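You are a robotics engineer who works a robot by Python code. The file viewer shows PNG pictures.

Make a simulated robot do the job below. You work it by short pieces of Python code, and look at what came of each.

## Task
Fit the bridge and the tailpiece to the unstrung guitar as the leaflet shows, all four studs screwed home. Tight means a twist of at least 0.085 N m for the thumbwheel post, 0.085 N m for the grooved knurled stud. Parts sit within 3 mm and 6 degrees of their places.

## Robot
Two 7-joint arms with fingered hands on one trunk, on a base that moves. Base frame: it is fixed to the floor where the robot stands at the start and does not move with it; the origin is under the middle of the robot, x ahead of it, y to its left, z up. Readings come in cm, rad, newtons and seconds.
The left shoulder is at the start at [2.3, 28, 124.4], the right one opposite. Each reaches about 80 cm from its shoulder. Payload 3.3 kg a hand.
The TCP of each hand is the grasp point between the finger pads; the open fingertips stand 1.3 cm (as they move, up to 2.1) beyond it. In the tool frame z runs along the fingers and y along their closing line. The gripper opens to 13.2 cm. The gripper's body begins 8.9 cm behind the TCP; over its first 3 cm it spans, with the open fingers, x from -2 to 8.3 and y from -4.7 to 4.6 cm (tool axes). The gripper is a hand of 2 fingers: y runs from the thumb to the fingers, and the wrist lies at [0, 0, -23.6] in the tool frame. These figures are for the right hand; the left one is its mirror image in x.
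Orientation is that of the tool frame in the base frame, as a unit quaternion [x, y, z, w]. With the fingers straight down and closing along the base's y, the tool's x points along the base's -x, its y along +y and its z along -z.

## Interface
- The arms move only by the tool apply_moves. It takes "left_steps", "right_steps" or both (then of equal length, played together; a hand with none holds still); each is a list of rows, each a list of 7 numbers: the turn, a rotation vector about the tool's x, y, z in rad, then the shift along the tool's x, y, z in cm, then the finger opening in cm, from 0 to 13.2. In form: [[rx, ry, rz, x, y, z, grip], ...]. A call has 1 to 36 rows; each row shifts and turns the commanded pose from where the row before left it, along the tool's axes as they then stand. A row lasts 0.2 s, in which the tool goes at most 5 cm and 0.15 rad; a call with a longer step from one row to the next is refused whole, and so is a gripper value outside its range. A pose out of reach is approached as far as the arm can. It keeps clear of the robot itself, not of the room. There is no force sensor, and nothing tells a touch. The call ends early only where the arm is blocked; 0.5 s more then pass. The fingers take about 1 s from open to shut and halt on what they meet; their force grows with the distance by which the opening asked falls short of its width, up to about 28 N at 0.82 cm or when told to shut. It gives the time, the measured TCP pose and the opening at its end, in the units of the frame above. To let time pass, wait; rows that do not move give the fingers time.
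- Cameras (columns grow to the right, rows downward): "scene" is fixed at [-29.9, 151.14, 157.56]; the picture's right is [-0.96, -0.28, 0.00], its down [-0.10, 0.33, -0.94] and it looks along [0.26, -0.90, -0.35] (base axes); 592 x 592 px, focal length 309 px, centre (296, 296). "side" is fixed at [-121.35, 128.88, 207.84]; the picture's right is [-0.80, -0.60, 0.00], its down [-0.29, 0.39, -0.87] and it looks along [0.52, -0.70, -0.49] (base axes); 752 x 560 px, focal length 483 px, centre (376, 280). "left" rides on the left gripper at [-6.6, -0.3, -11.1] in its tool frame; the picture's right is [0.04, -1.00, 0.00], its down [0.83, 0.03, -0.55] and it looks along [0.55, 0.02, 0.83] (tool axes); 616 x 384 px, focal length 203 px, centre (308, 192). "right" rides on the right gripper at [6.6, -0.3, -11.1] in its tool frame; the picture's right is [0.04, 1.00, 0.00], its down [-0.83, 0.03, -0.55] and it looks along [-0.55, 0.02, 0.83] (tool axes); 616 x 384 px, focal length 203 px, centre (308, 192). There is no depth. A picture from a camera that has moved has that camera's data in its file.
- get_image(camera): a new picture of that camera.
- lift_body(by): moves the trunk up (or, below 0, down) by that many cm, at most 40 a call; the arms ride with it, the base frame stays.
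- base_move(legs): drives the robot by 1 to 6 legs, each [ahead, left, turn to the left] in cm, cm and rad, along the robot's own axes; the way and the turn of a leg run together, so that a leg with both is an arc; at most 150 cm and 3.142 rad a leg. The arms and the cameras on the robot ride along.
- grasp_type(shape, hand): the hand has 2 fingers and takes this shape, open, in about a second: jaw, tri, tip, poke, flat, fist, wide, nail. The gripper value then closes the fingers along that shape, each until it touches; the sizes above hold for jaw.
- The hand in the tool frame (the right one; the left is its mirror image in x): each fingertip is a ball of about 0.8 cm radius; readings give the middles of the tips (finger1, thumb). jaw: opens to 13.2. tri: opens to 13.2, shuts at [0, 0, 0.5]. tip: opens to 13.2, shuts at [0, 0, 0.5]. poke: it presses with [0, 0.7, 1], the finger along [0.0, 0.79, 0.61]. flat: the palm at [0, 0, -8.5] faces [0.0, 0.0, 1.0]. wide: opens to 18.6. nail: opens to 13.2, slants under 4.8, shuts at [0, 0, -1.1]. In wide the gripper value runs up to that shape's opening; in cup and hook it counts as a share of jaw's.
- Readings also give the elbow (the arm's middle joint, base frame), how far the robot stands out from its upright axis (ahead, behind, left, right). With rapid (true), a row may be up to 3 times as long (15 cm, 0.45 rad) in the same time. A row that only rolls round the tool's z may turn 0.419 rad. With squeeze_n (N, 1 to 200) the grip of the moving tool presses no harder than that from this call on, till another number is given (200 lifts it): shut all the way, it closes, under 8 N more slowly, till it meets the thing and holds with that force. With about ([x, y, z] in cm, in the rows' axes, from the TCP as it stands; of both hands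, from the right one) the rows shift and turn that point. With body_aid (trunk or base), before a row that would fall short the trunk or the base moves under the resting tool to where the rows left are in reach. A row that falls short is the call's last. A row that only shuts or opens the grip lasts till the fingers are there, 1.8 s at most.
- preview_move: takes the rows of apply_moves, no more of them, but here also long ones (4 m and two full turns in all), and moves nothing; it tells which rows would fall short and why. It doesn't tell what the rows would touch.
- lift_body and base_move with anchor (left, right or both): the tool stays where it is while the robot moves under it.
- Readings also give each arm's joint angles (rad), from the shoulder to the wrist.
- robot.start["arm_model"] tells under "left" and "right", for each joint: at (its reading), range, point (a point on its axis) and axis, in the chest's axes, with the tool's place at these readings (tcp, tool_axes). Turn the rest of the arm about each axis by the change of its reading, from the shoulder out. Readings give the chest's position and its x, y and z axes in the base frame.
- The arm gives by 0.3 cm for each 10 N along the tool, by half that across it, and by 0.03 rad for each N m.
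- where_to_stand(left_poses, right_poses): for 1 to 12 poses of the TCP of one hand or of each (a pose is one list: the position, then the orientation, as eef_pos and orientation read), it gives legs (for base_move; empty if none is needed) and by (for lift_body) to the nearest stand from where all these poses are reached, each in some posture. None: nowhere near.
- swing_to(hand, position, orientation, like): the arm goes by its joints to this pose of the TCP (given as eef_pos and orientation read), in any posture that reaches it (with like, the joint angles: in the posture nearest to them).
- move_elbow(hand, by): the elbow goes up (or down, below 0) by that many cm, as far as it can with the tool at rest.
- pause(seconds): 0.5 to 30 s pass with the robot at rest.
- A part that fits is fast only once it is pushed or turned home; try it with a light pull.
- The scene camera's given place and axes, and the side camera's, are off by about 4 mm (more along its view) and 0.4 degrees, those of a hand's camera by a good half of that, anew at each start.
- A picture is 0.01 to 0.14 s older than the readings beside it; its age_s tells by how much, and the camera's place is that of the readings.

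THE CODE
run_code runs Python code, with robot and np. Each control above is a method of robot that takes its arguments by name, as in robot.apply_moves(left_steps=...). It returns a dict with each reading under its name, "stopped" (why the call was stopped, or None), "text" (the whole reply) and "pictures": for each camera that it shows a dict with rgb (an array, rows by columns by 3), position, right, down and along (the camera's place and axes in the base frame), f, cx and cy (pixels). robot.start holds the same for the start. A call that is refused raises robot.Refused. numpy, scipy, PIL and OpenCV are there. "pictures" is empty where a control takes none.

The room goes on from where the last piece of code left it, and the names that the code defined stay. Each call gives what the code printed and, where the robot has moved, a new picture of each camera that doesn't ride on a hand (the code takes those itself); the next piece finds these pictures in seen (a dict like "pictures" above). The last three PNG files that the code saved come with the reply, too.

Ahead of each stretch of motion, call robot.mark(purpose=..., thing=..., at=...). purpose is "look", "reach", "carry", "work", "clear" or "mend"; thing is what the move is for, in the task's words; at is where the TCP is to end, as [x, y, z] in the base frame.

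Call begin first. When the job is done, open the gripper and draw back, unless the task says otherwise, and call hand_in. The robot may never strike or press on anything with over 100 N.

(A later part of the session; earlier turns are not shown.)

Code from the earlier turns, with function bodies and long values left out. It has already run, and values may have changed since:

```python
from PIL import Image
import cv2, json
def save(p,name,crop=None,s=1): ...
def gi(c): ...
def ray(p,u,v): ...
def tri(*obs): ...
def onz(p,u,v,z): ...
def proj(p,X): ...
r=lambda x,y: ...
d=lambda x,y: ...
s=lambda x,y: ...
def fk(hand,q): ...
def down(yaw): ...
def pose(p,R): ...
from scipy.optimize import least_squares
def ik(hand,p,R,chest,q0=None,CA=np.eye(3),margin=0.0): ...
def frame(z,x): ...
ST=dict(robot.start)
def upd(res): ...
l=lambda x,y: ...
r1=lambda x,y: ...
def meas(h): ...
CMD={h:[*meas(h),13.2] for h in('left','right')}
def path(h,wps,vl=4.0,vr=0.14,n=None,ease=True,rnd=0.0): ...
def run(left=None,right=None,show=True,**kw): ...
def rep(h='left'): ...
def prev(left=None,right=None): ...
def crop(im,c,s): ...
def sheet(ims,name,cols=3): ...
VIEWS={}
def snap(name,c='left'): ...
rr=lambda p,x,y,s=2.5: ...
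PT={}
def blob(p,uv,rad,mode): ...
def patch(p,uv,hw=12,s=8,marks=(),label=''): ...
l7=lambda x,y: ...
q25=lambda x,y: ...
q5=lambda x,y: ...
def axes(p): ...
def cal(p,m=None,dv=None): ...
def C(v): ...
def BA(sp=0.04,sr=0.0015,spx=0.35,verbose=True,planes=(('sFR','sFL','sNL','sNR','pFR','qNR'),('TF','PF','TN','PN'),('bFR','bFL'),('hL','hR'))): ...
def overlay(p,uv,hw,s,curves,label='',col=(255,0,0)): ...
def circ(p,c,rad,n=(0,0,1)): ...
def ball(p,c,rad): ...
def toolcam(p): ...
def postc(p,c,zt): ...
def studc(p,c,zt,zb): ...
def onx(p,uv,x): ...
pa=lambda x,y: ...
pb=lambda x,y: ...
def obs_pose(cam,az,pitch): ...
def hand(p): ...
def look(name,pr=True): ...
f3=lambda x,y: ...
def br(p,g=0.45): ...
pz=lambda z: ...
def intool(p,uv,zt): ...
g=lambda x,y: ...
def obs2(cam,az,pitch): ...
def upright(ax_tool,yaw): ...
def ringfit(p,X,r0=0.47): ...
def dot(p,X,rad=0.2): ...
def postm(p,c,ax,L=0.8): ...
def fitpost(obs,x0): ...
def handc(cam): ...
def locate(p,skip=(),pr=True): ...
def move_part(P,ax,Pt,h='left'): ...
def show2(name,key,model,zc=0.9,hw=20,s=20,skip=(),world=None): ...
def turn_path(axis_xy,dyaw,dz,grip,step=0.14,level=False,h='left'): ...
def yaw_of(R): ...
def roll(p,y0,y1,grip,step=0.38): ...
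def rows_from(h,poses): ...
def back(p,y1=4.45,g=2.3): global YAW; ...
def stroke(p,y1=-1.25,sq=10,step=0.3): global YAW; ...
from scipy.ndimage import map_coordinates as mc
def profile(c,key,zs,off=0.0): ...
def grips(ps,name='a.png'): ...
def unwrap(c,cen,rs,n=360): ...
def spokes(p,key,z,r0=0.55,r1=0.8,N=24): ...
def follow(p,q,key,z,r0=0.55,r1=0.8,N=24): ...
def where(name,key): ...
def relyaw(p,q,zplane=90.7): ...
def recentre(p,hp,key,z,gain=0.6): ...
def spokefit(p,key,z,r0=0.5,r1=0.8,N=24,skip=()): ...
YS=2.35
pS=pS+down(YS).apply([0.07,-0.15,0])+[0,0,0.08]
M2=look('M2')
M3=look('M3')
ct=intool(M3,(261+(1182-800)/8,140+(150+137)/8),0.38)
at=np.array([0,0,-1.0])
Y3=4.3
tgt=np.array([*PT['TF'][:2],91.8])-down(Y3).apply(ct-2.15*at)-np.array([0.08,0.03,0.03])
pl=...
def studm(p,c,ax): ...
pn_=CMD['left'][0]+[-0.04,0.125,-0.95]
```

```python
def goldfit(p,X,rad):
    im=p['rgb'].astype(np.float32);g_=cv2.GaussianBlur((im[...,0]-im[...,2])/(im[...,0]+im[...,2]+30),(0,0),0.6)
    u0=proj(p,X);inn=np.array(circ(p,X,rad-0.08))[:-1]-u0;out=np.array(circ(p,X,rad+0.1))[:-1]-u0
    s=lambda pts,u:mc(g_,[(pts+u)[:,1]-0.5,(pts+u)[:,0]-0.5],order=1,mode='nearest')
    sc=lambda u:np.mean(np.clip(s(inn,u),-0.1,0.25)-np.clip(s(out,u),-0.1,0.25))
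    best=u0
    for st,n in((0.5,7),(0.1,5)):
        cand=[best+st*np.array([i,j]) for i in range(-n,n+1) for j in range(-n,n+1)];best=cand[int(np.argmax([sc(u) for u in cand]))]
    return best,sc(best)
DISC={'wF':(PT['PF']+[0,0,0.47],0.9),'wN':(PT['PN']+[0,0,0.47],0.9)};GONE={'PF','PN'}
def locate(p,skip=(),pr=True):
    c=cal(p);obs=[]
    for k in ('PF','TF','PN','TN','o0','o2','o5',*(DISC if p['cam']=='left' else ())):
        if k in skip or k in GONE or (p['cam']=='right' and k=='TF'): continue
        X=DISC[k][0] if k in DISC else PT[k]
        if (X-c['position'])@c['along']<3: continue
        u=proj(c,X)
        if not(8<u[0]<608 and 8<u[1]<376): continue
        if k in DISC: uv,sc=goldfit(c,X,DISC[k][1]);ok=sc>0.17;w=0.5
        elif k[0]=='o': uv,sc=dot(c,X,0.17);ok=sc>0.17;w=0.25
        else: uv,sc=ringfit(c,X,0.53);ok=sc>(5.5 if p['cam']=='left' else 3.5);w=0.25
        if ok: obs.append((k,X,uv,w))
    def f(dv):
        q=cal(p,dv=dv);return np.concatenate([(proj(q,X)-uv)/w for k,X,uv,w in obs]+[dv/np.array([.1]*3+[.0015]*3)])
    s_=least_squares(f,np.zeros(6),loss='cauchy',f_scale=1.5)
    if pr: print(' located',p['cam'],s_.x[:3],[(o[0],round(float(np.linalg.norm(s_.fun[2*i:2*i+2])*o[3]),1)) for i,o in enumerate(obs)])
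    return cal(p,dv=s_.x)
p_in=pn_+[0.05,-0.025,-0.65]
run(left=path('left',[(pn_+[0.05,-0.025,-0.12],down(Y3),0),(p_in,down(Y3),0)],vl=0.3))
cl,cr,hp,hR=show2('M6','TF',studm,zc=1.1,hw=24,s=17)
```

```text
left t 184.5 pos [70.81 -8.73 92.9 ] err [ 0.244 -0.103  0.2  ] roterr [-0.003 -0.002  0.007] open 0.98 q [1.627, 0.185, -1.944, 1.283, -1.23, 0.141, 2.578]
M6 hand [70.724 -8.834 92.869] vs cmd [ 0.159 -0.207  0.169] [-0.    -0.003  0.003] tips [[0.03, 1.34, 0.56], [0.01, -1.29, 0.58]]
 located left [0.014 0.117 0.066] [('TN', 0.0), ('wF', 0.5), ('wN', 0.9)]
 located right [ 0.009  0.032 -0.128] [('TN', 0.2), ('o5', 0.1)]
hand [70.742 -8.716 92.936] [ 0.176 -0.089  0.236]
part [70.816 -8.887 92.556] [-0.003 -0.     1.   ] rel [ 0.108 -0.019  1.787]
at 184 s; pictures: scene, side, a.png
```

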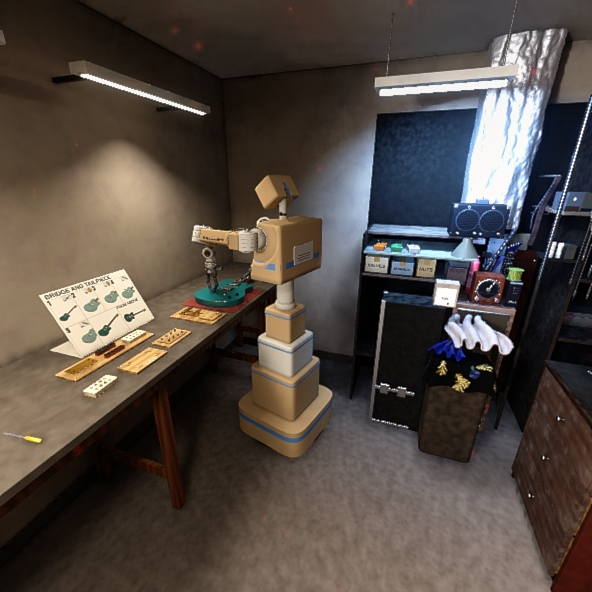

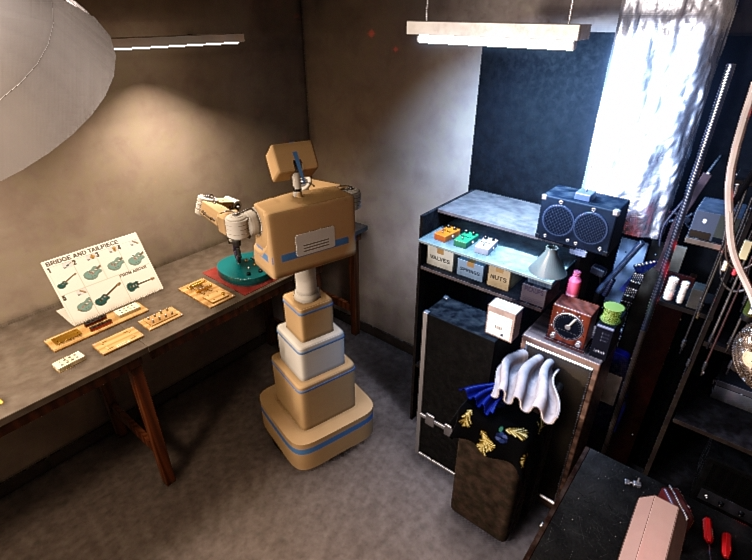

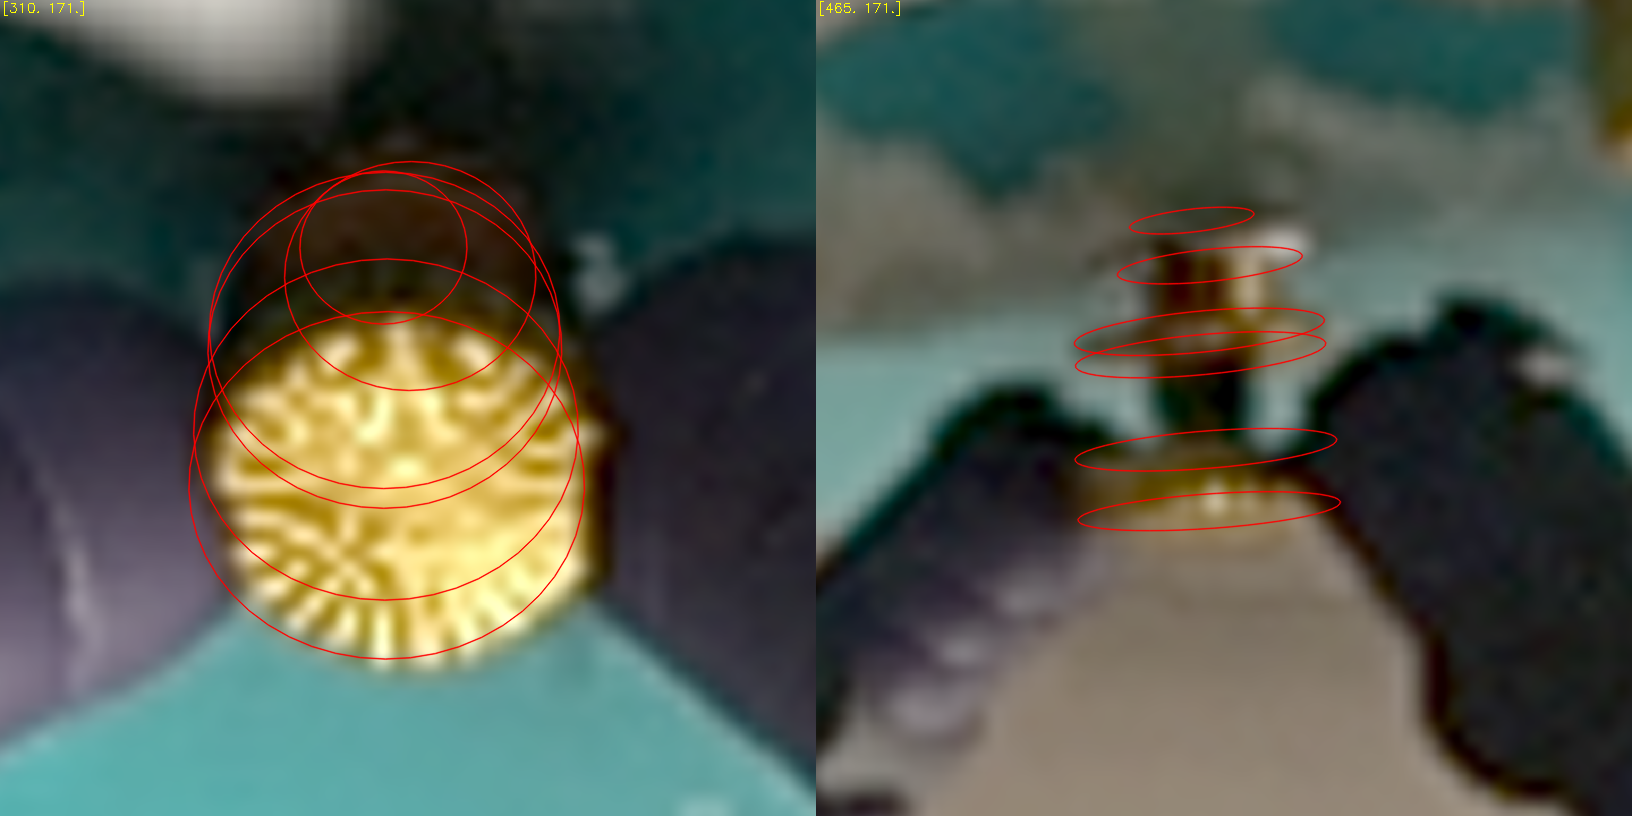

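```python
robot.mark(purpose='work',thing='grooved knurled stud',at=[70.7,-8.9,92.4])
pA=p_in+[-0.03,-0.09,-0.02]
pl=[(p_in+(pA-p_in)*0.5,down(Y3-0.07),0),(pA,down(Y3-0.21),0)]+roll(pA,Y3-0.21,-1.3,0,step=0.28)
run(left=pl);YAW=-1.3
_=where('M7','TF')
pA=pA+[0,0,0.0]
back(pA,4.45,g=2.5)
cl,cr,hp,hR=show2('M8','TF',studm,world=PT['TF']+[0,0,1.76],zc=1.1,hw=32,s=12);print(ST['left_joint angles'])
```

```text
left t 189.5 pos [70.69 -8.76 92.76] err [ 0.154 -0.043  0.08 ] roterr [-0.004 -0.002  0.   ] open 0.92 q [1.831, 0.08, -2.374, 1.403, -0.824, 0.363, -2.777]
M7 hand [70.585 -8.723 92.868] vs cmd [ 0.049 -0.006  0.188] [-0.003 -0.001  0.002] tips [[0.03, 1.34, 0.56], [-0.01, -1.15, 0.54]] open 0.92
M8 hand [70.749 -8.879 92.793] vs cmd [ 0.213 -0.162  0.113] [-0.002 -0.004  0.005] tips [[0.04, 1.99, 0.57], [0.03, -2.14, 0.54]]
 located left [-0.007  0.039  0.075] [('TN', 0.1), ('wF', 0.4), ('wN', 0.7)]
 located right [ 0.019  0.031 -0.139] [('TN', 0.1), ('o5', 0.1)]
hand [70.74  -8.84  92.869] [ 0.205 -0.123  0.189]
part [70.708 -8.868 92.529] [0. 0. 1.] rel [0.   0.   1.76]
[1.569, 0.197, -1.841, 1.253, -1.302, 0.068, 2.683]
at 194 s; pictures: scene, side, a.png
```

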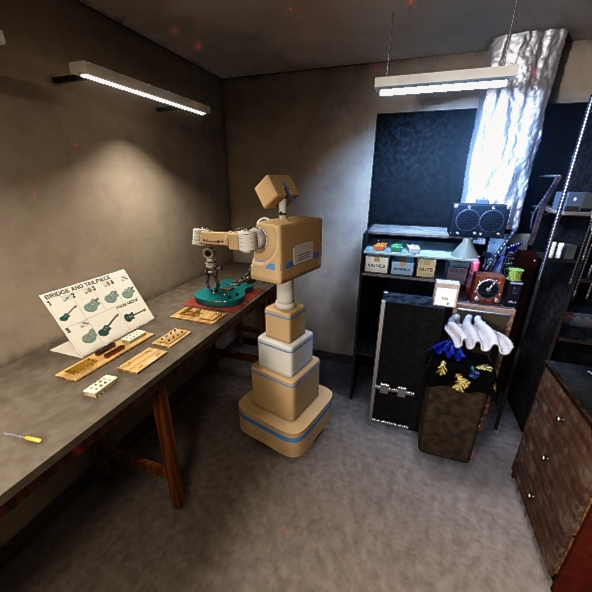

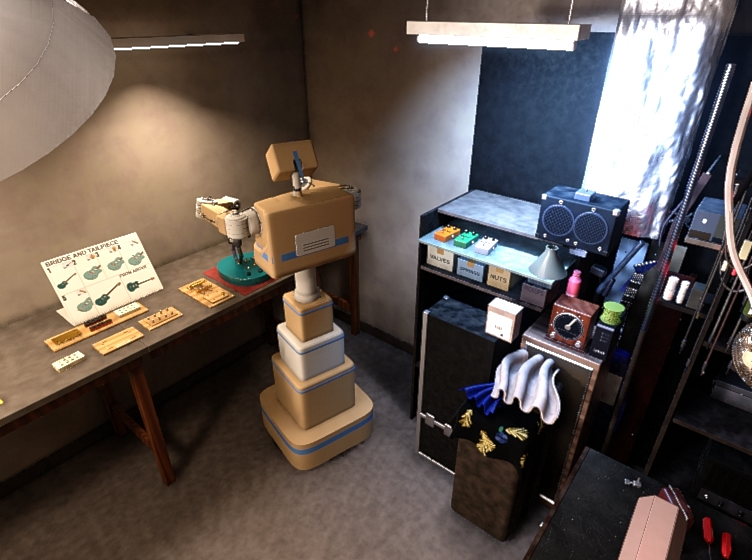

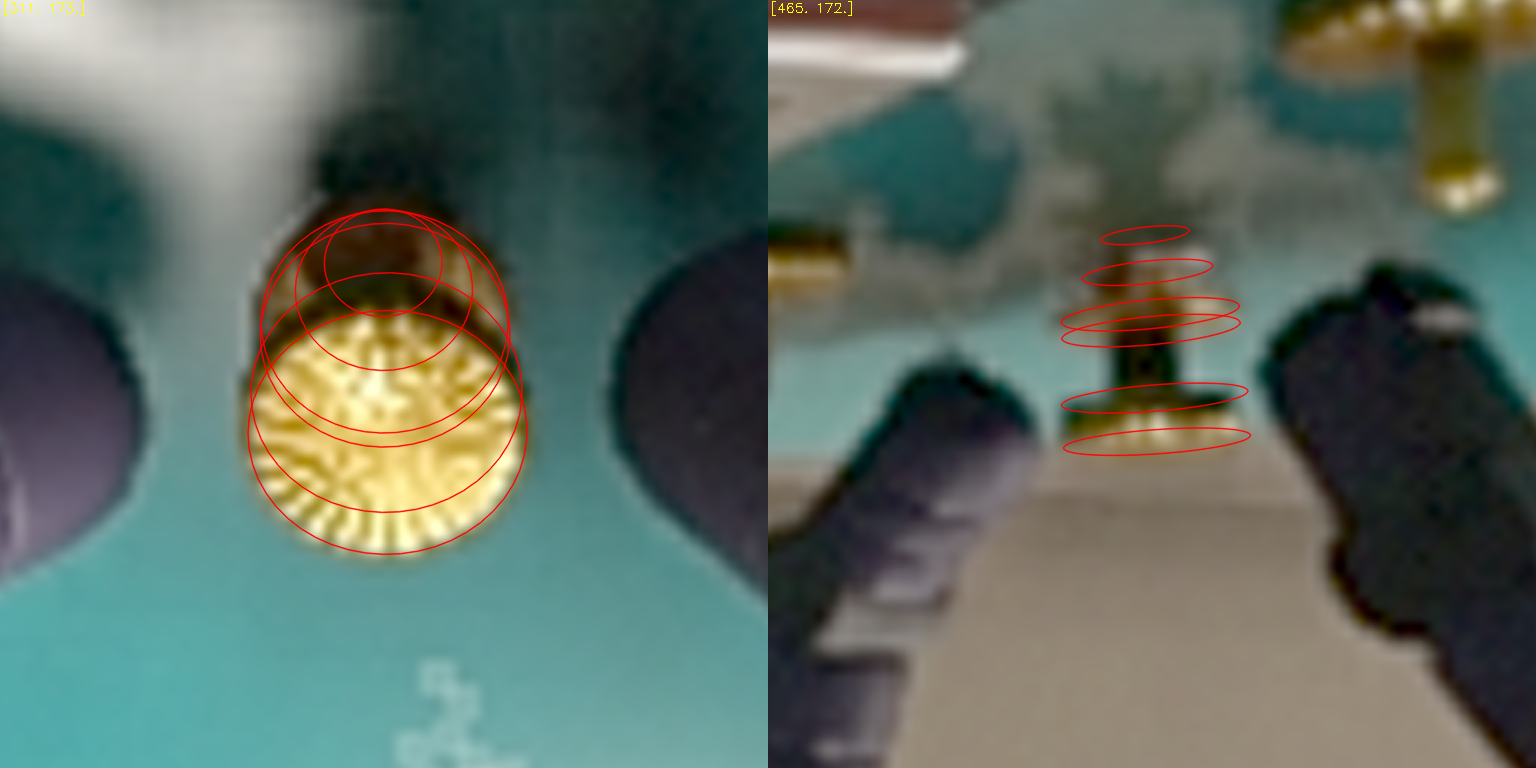

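```python
ims=[]
for k,(zh,top,yb) in enumerate(((92.83,1.635,4.45),(92.72,1.52,4.45),(92.61,1.405,4.45))):
    pA=recentre(pA,hp,'TF',zh,gain=0.4)
    stroke(pA,-1.3,sq=12)
    pA=pA+[0,0,-0.1]
    back(pA,yb if k<2 else 2.0,g=2.5)
    cl,cr,hp,hR=show2('M1%d'%k,'TF',studm,world=PT['TF']+[0,0,top],zc=1.0,hw=24,s=11)
    ims.append(np.array(Image.open('a.png')))
    if ST.get('stopped'): break
sheet(ims,'a.png',1)
```

```text
left t 200.2 pos [70.68 -8.84 92.73] err [ 0.157 -0.112  0.085] roterr [-0.002  0.001  0.006] open 0.87 q [1.803, 0.091, -2.33, 1.382, -0.869, 0.344, -2.805]
M10 hand [70.695 -8.901 92.701] vs cmd [ 0.172 -0.173  0.156] [0.001 0.002 0.006] tips [[-0.03, 1.99, 0.54], [-0.09, -2.11, 0.46]]
 located left [0.018 0.11  0.051] [('TN', 0.1), ('wF', 0.3), ('wN', 0.7)]
 located right [ 0.007  0.063 -0.143] [('TN', 0.1), ('o5', 0.1)]
hand [70.715 -8.791 92.753] [ 0.192 -0.063  0.208]
part [70.708 -8.868 92.404] [0. 0. 1.] rel [0.    0.    1.635]
left t 210.8 pos [70.85 -8.94 92.49] err [ 0.33  -0.181 -0.026] roterr [-0.004 -0.002  0.009] open 1.25 q [1.82, 0.089, -2.334, 1.395, -0.869, 0.351, -2.794]
M11 hand [70.64  -9.017 92.477] vs cmd [ 0.12  -0.259  0.061] [-0.001 -0.     0.005] tips [[0.05, 2.05, 0.48], [-0.02, -2.11, 0.43]]
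 located left [0.027 0.145 0.129] [('TN', 0.1), ('wF', 0.5), ('wN', 0.7)]
 located right [-0.008  0.014 -0.134] [('TN', 0.1), ('o5', 0.0)]
hand [70.668 -8.871 92.607] [ 0.148 -0.113  0.191]
part [70.708 -8.868 92.289] [0. 0. 1.] rel [0.   0.   1.52]
left t 221.8 pos [70.71 -8.89 92.51] err [ 0.174 -0.133  0.092] roterr [-0.005 -0.004  0.006] open 0.99 q [1.826, 0.101, -2.32, 1.405, -0.88, 0.344, -2.8]
M12 hand [70.718 -8.749 92.493] vs cmd [0.182 0.008 0.175] [-0.002 -0.004  0.009] tips [[0.03, 2.1, 0.44], [-0.02, -2.09, 0.52]]
 located left [-0.061 -0.123 -0.041] [('TN', 0.1), ('o0', 0.5), ('o5', 3.6), ('wF', 0.5), ('wN', 0.3)]
 located right [ 0.035  0.073 -0.161] [('TN', 0.1), ('o5', 0.1)]
hand [70.655 -8.87  92.45 ] [ 0.119 -0.112  0.131]
part [70.708 -8.868 92.174] [0. 0. 1.] rel [0.    0.    1.405]
at 225 s; pictures: scene, side, a.png
```

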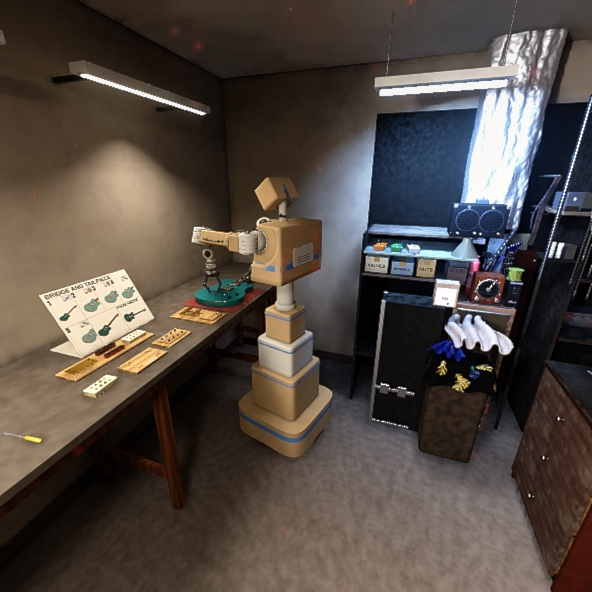

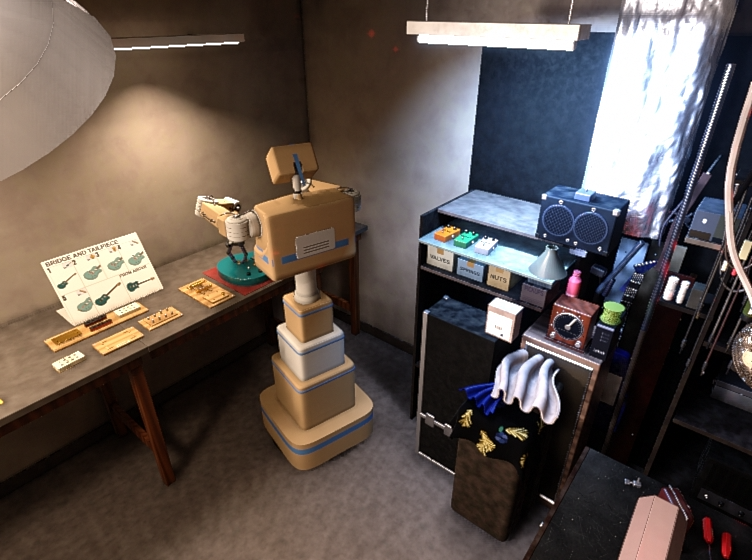

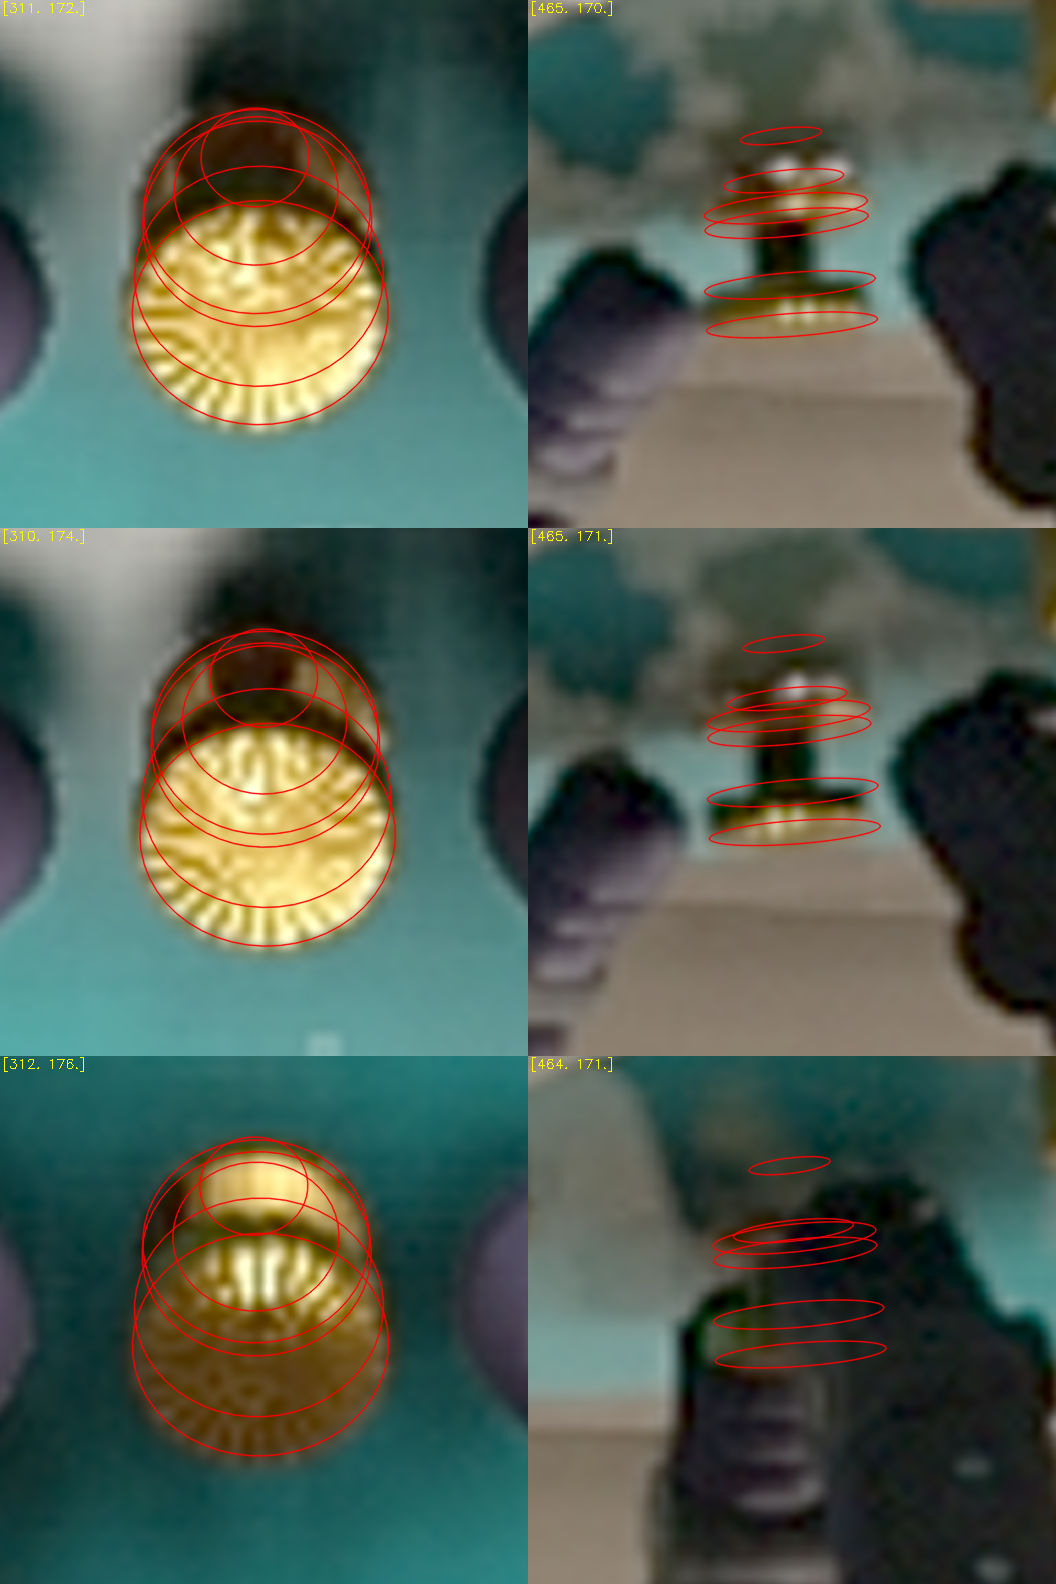

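```python
for v,z in(('M8',1.76),('M10',1.635),('M11',1.52)):
    c=locate(VIEWS[v],pr=False);U=unwrap(c,PT['TF']+[0,0,z],np.linspace(0.55,0.7,5)).mean(0);F=np.fft.rfft(U-U.mean());k=16+np.argsort(-abs(F[16:60]))[:4];print(v,k,abs(F[k]).round())
GONE.add('TF')
pA=recentre(pA,hp,'TF',92.52,gain=0.4)
stroke(pA,-0.3,sq=14)
N0=where('N0','TF')
run(left=[(pA,down(YAW-0.11),0)],show=False);YAW-=0.11
N1=where('N1','TF')
sheet(follow(N0[0],N1[0],'TF',1.37,0.5,0.68),'b.png',1)
sheet([patch(br(p,0.5),np.array([311,180]),35,11) for p in (N0[0],N1[0])],'a.png')
```

```text
M8 [24 26 25 21] [4032. 3093. 2221. 1417.]
M10 [26 25 24 27] [3575. 3003. 2553. 1922.]
M11 [24 26 25 27] [3312. 3190. 3157. 1496.]
left t 228.5 pos [70.74 -8.77 92.45] err [ 0.183 -0.014  0.068] roterr [-0.007 -0.003  0.003] open 1.18 q [1.799, 0.126, -2.239, 1.389, -0.967, 0.318, -1.848]
N0 hand [70.636 -8.898 92.415] vs cmd [ 0.078 -0.141  0.033] [-0.002 -0.001  0.   ] tips [[-0.04, 1.22, 0.54], [0.01, -1.31, 0.4]] open 1.18
N1 hand [70.599 -8.874 92.388] vs cmd [ 0.042 -0.118  0.007] [-0.005  0.002  0.001] tips [[-0.04, 1.22, 0.54], [0.01, -1.31, 0.4]] open 1.19
hand turned -0.109, wheel turned -0.045 (mod 0.262), coherence 0.98
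at 229 s; pictures: scene, side, b.png, a.png
```

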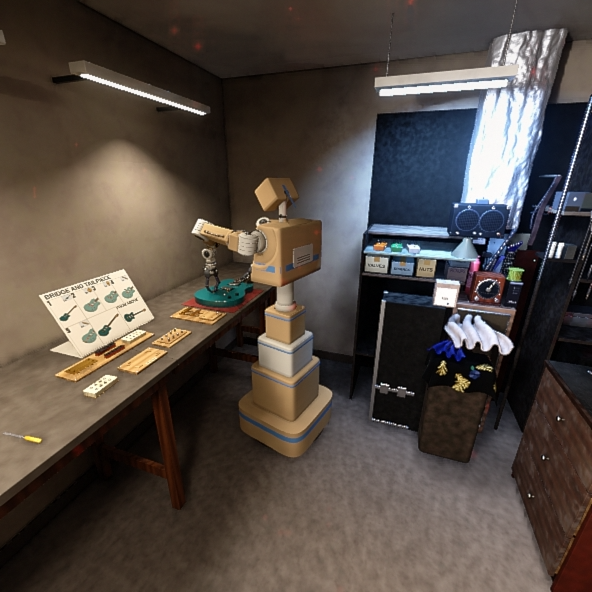

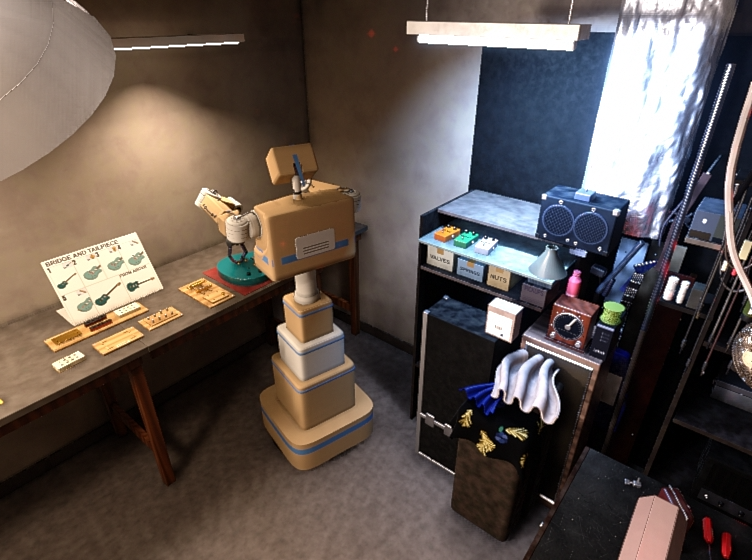

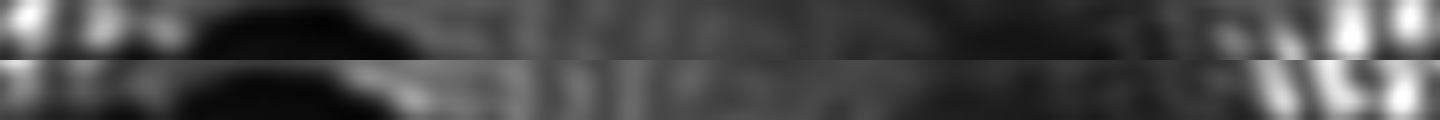

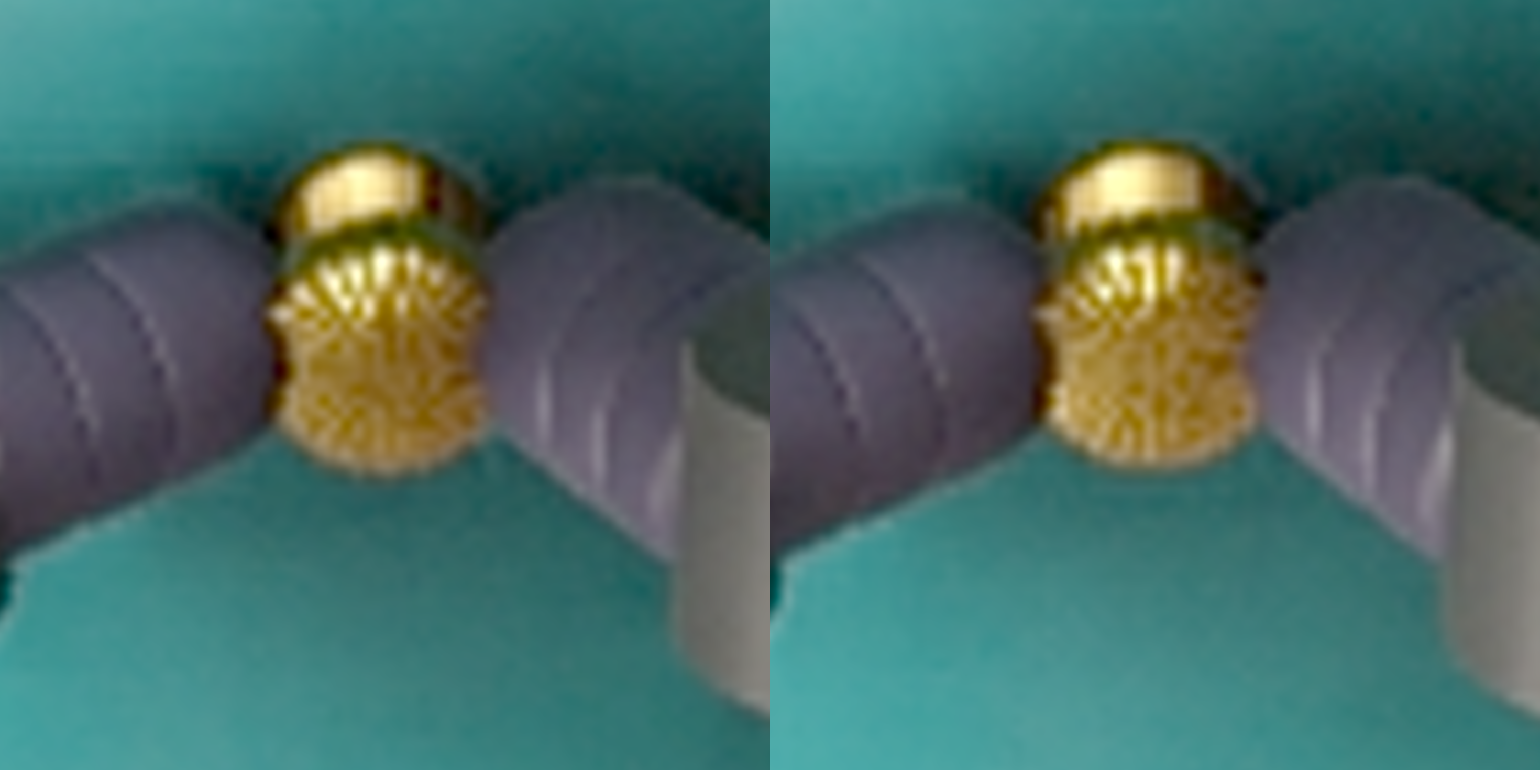

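```python
def tighten(p,key,z,sq,nmax=6,prev=None,d=0.11,r0=0.5,r1=0.68):
    global YAW
    run(left=[(p,down(YAW),0)],squeeze_n=sq,show=False)
    prev=where('T0',key);out=[prev];still=0
    for i in range(nmax):
        run(left=[(p,down(YAW-d),0)],show=False);YAW-=d
        cur=where('T%d'%(i+1),key)
        a,_=spokes(prev[0],key,z,r0,r1);b,_=spokes(cur[0],key,z,r0,r1);x=(b*np.conj(a)).sum();w=-np.angle(x)/24
        print('   part turned %.3f coherence %.2f'%(w,abs(x)/(abs(a)*abs(b)).sum()))
        out.append(cur);prev=cur;still=still+1 if abs(w)<0.035 else 0
        if still>=2: break
    return out
TT=tighten(pA,'TF',1.37,24)
sheet([patch(br(p[0],0.5),np.array([311,180]),22,9) for p in TT],'a.png',4)
```

```text
T0 hand [70.585 -8.901 92.399] vs cmd [ 0.027 -0.145  0.017] [-0.006  0.002  0.001] tips [[-0.04, 1.22, 0.54], [0.01, -1.31, 0.4]] open 1.12
T1 hand [70.603 -8.886 92.404] vs cmd [ 0.045 -0.13   0.022] [-0.004 -0.002  0.009] tips [[-0.04, 1.22, 0.54], [0.01, -1.31, 0.4]] open 1.13
   part turned -0.050 coherence 0.93
T2 hand [70.526 -8.824 92.438] vs cmd [-0.032 -0.067  0.056] [-0.005  0.003  0.005] tips [[0.01, 1.23, 0.49], [0.01, -1.31, 0.4]] open 1.11
   part turned -0.054 coherence 0.91
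T3 hand [70.547 -8.798 92.418] vs cmd [-0.011 -0.042  0.036] [0.001 0.003 0.004] tips [[-0.03, 1.12, 0.46], [0.01, -1.31, 0.4]] open 1.09
   part turned 0.009 coherence 0.95
T4 hand [70.626 -8.832 92.466] vs cmd [ 0.068 -0.075  0.084] [-0.002  0.     0.006] tips [[-0.03, 1.12, 0.46], [0.01, -1.31, 0.4]] open 1.09
   part turned 0.035 coherence 0.66
at 233 s; pictures: scene, side, a.png
```

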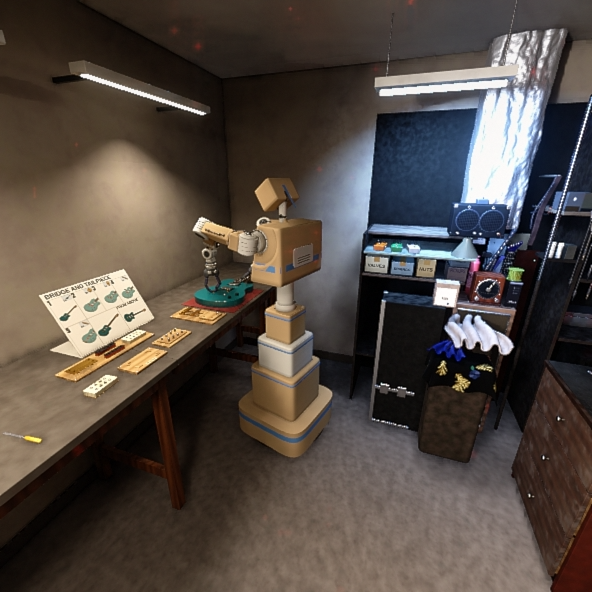

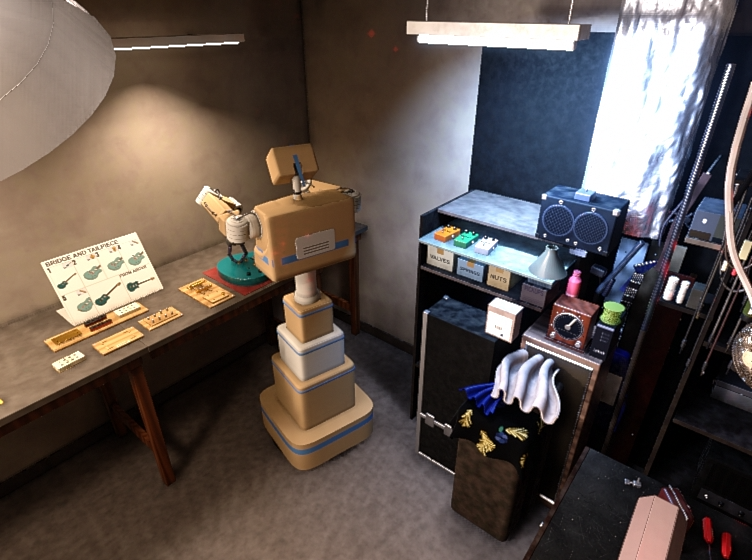

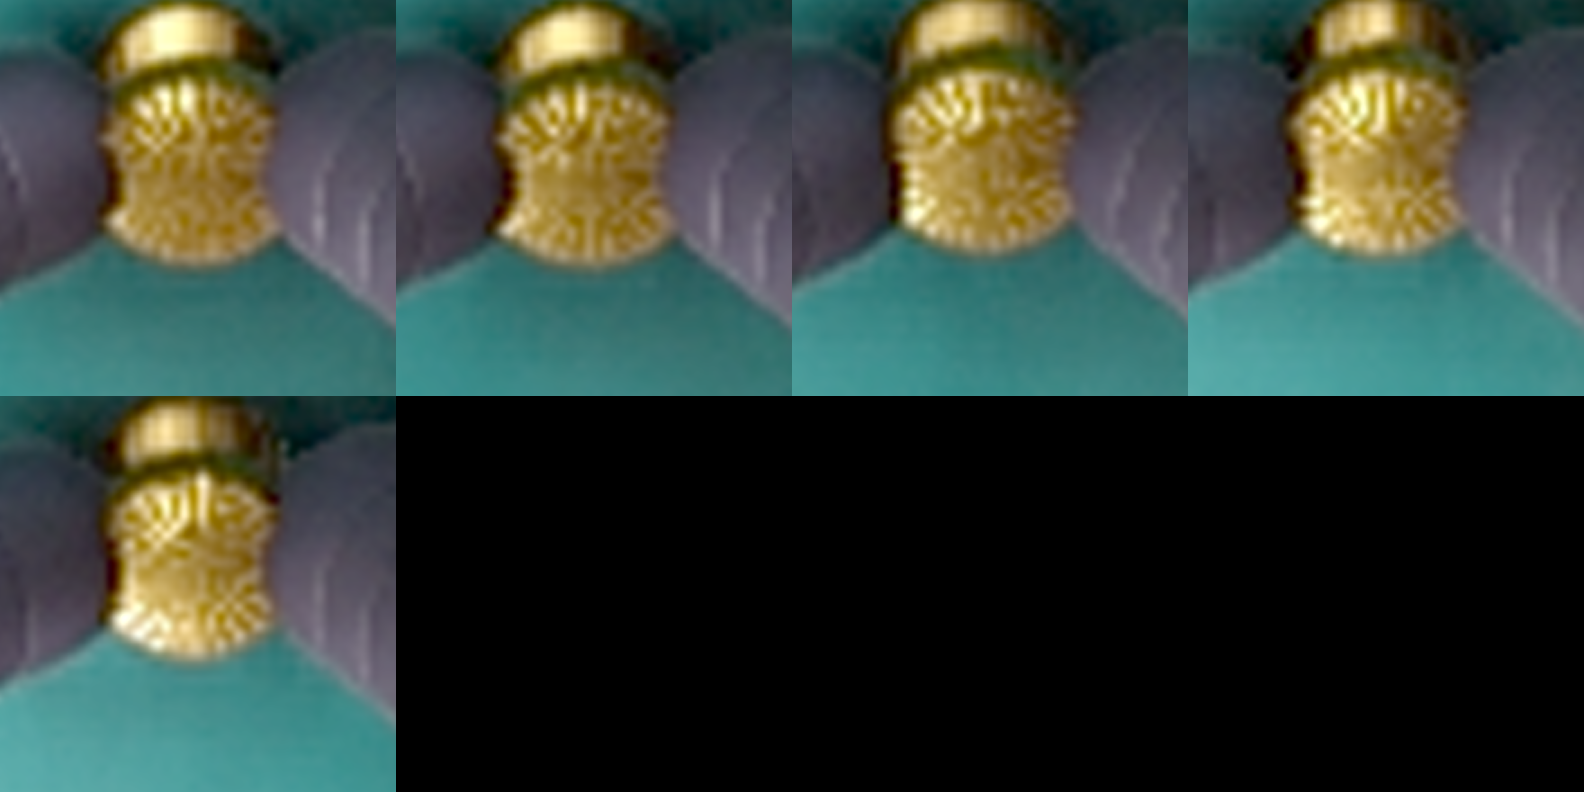

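```python
for i in range(2):
    run(left=[(pA,down(YAW-0.11),0)],show=False);YAW-=0.11
    TT.append(where('T%d'%(5+i),'TF'))
def headphase(t,key,z,rad=0.75,r0=0.45,r1=0.68):
    p,c=t[0],t[1];uv,sc=goldfit(c,PT[key]+[0,0,z],rad);cen=onz(c,*uv,PT[key][2]+z)
    U=unwrap(c,cen,np.linspace(r0,r1,6));return U
Us=[headphase(t,'TF',1.37) for t in TT]
sheet([cv2.resize(np.repeat(np.clip(U*1.2,0,255).astype(np.uint8)[...,None],3,2),(1440,50)) for U in Us],'b.png',1)
for t in TT: print(spokefit(t[0],'TF',1.37,0.5,0.68))
sheet([patch(br(p[0],0.7),np.array([311,180]),16,12) for p in TT],'a.png',4)
```

```text
T5 hand [70.666 -8.859 92.459] vs cmd [ 0.109 -0.102  0.077] [-0.001  0.002  0.004] tips [[-0.03, 1.12, 0.46], [0.01, -1.31, 0.4]] open 1.09
T6 hand [70.692 -8.845 92.5  ] vs cmd [ 0.134 -0.089  0.118] [-0.001 -0.002  0.006] tips [[-0.03, 1.12, 0.46], [0.01, -1.31, 0.4]] open 1.09
(-0.011, np.float64(0.39), array([-0.06, -0.1 ]))
(-0.11, np.float64(0.55), array([-0.04, -0.08]))
(0.104, np.float64(0.55), array([-0.04, -0.08]))
(0.104, np.float64(0.5), array([-0.04, -0.08]))
(0.091, np.float64(0.57), array([-0.02, -0.04]))
(-0.066, np.float64(0.52), array([-0.08, -0.12]))
(-0.019, np.float64(0.41), array([ 0.02, -0.04]))
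at 234 s; pictures: scene, side, b.png, a.png
```

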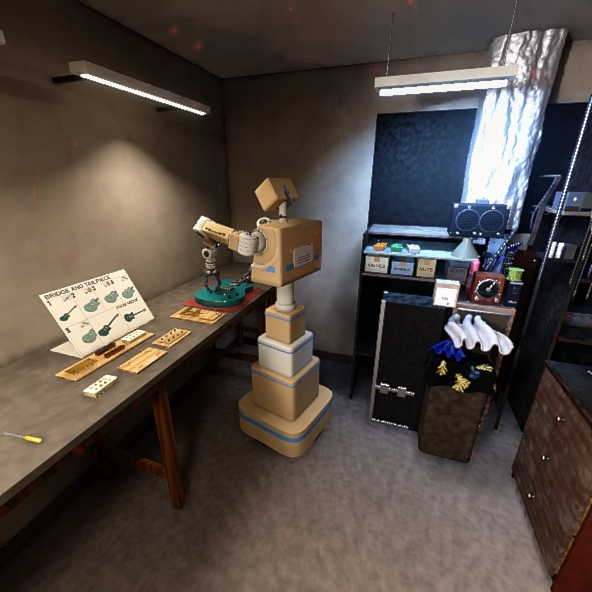

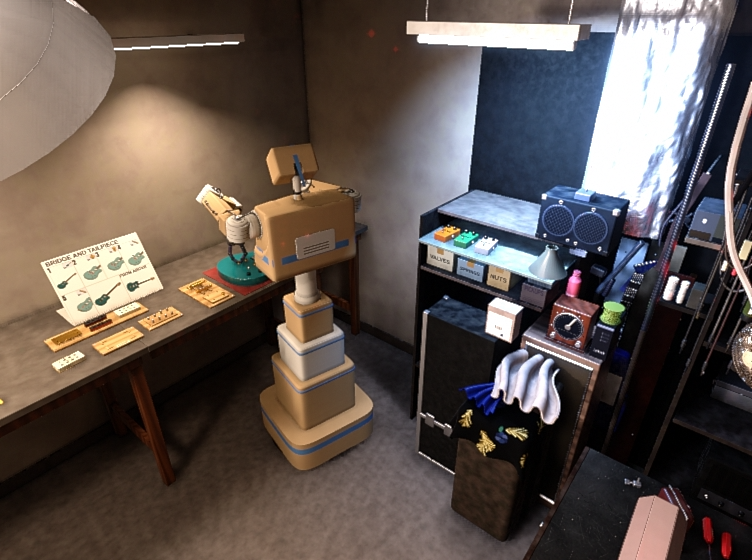

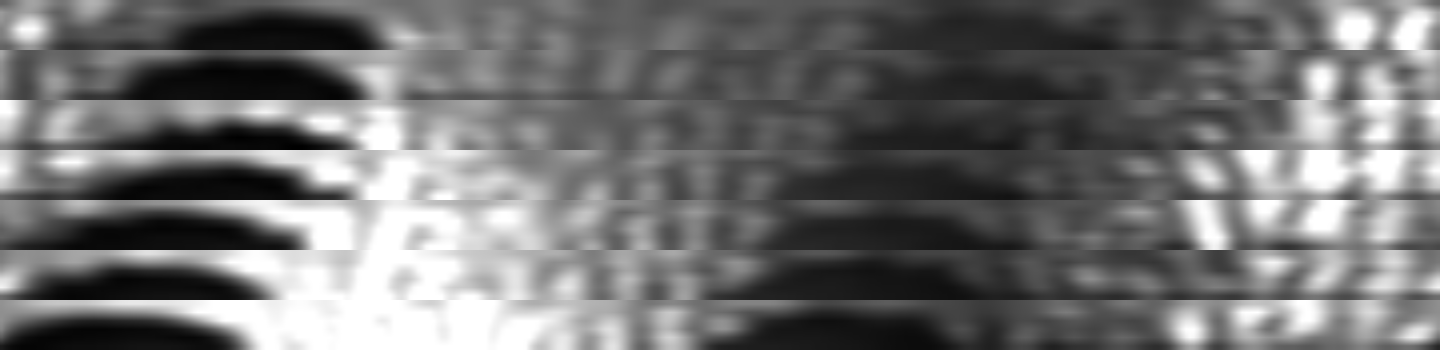

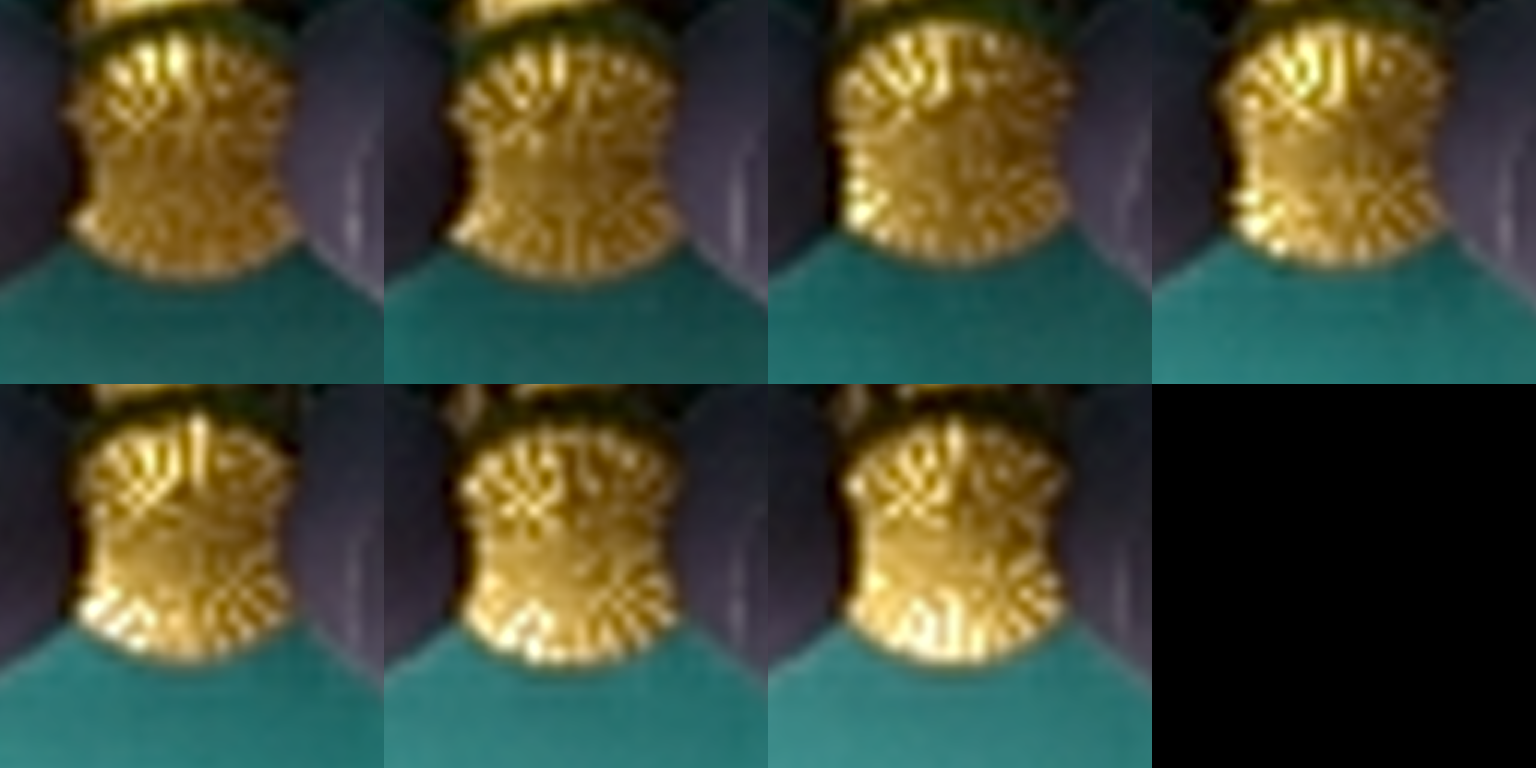

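```python
robot.mark(purpose='clear',thing='grooved knurled stud',at=[70.7,-8.9,95.5])
run(left=[(pA,down(YAW),2.7)],show=False)
T7=where('T7','TF');relyaw(TT[-1][0],T7[0]);print(spokefit(T7[0],'TF',1.37,0.5,0.68))
cl,cr,hp,hR=show2('T8','TF',studm,world=PT['TF']+[0,0,1.36],zc=0.8,hw=24,s=15)
```

```text
T7 hand [70.673 -8.787 92.523] vs cmd [ 0.116 -0.031  0.141] [-0.001 -0.002  0.003] tips [[0.01, 2.13, 0.54], [-0.02, -2.25, 0.4]] open 2.79
102 pts; move [-0.045  0.048  0.004] turn mrad [-0.125  0.825 -3.323] sd [0.122 0.124 0.09 ] median res 0.1274864106397331
(-0.039, np.float64(0.53), array([ 0.04, -0.04]))
T8 hand [70.721 -8.925 92.376] vs cmd [ 0.163 -0.168 -0.006] [-0.001 -0.002  0.003] tips [[0.01, 2.13, 0.54], [-0.02, -2.25, 0.4]]
 located left [-0.043  0.135  0.15 ] [('o0', 0.2), ('o2', 0.3), ('o5', 0.2), ('wF', 0.3), ('wN', 0.4)]
 located right [-0.018  0.008 -0.132] [('TN', 0.1), ('o5', 0.1)]
hand [70.676 -8.785 92.529] [ 0.119 -0.029  0.147]
part [70.708 -8.868 92.129] [0. 0. 1.] rel [0.   0.   1.36]
at 236 s; pictures: scene, side, a.png
```

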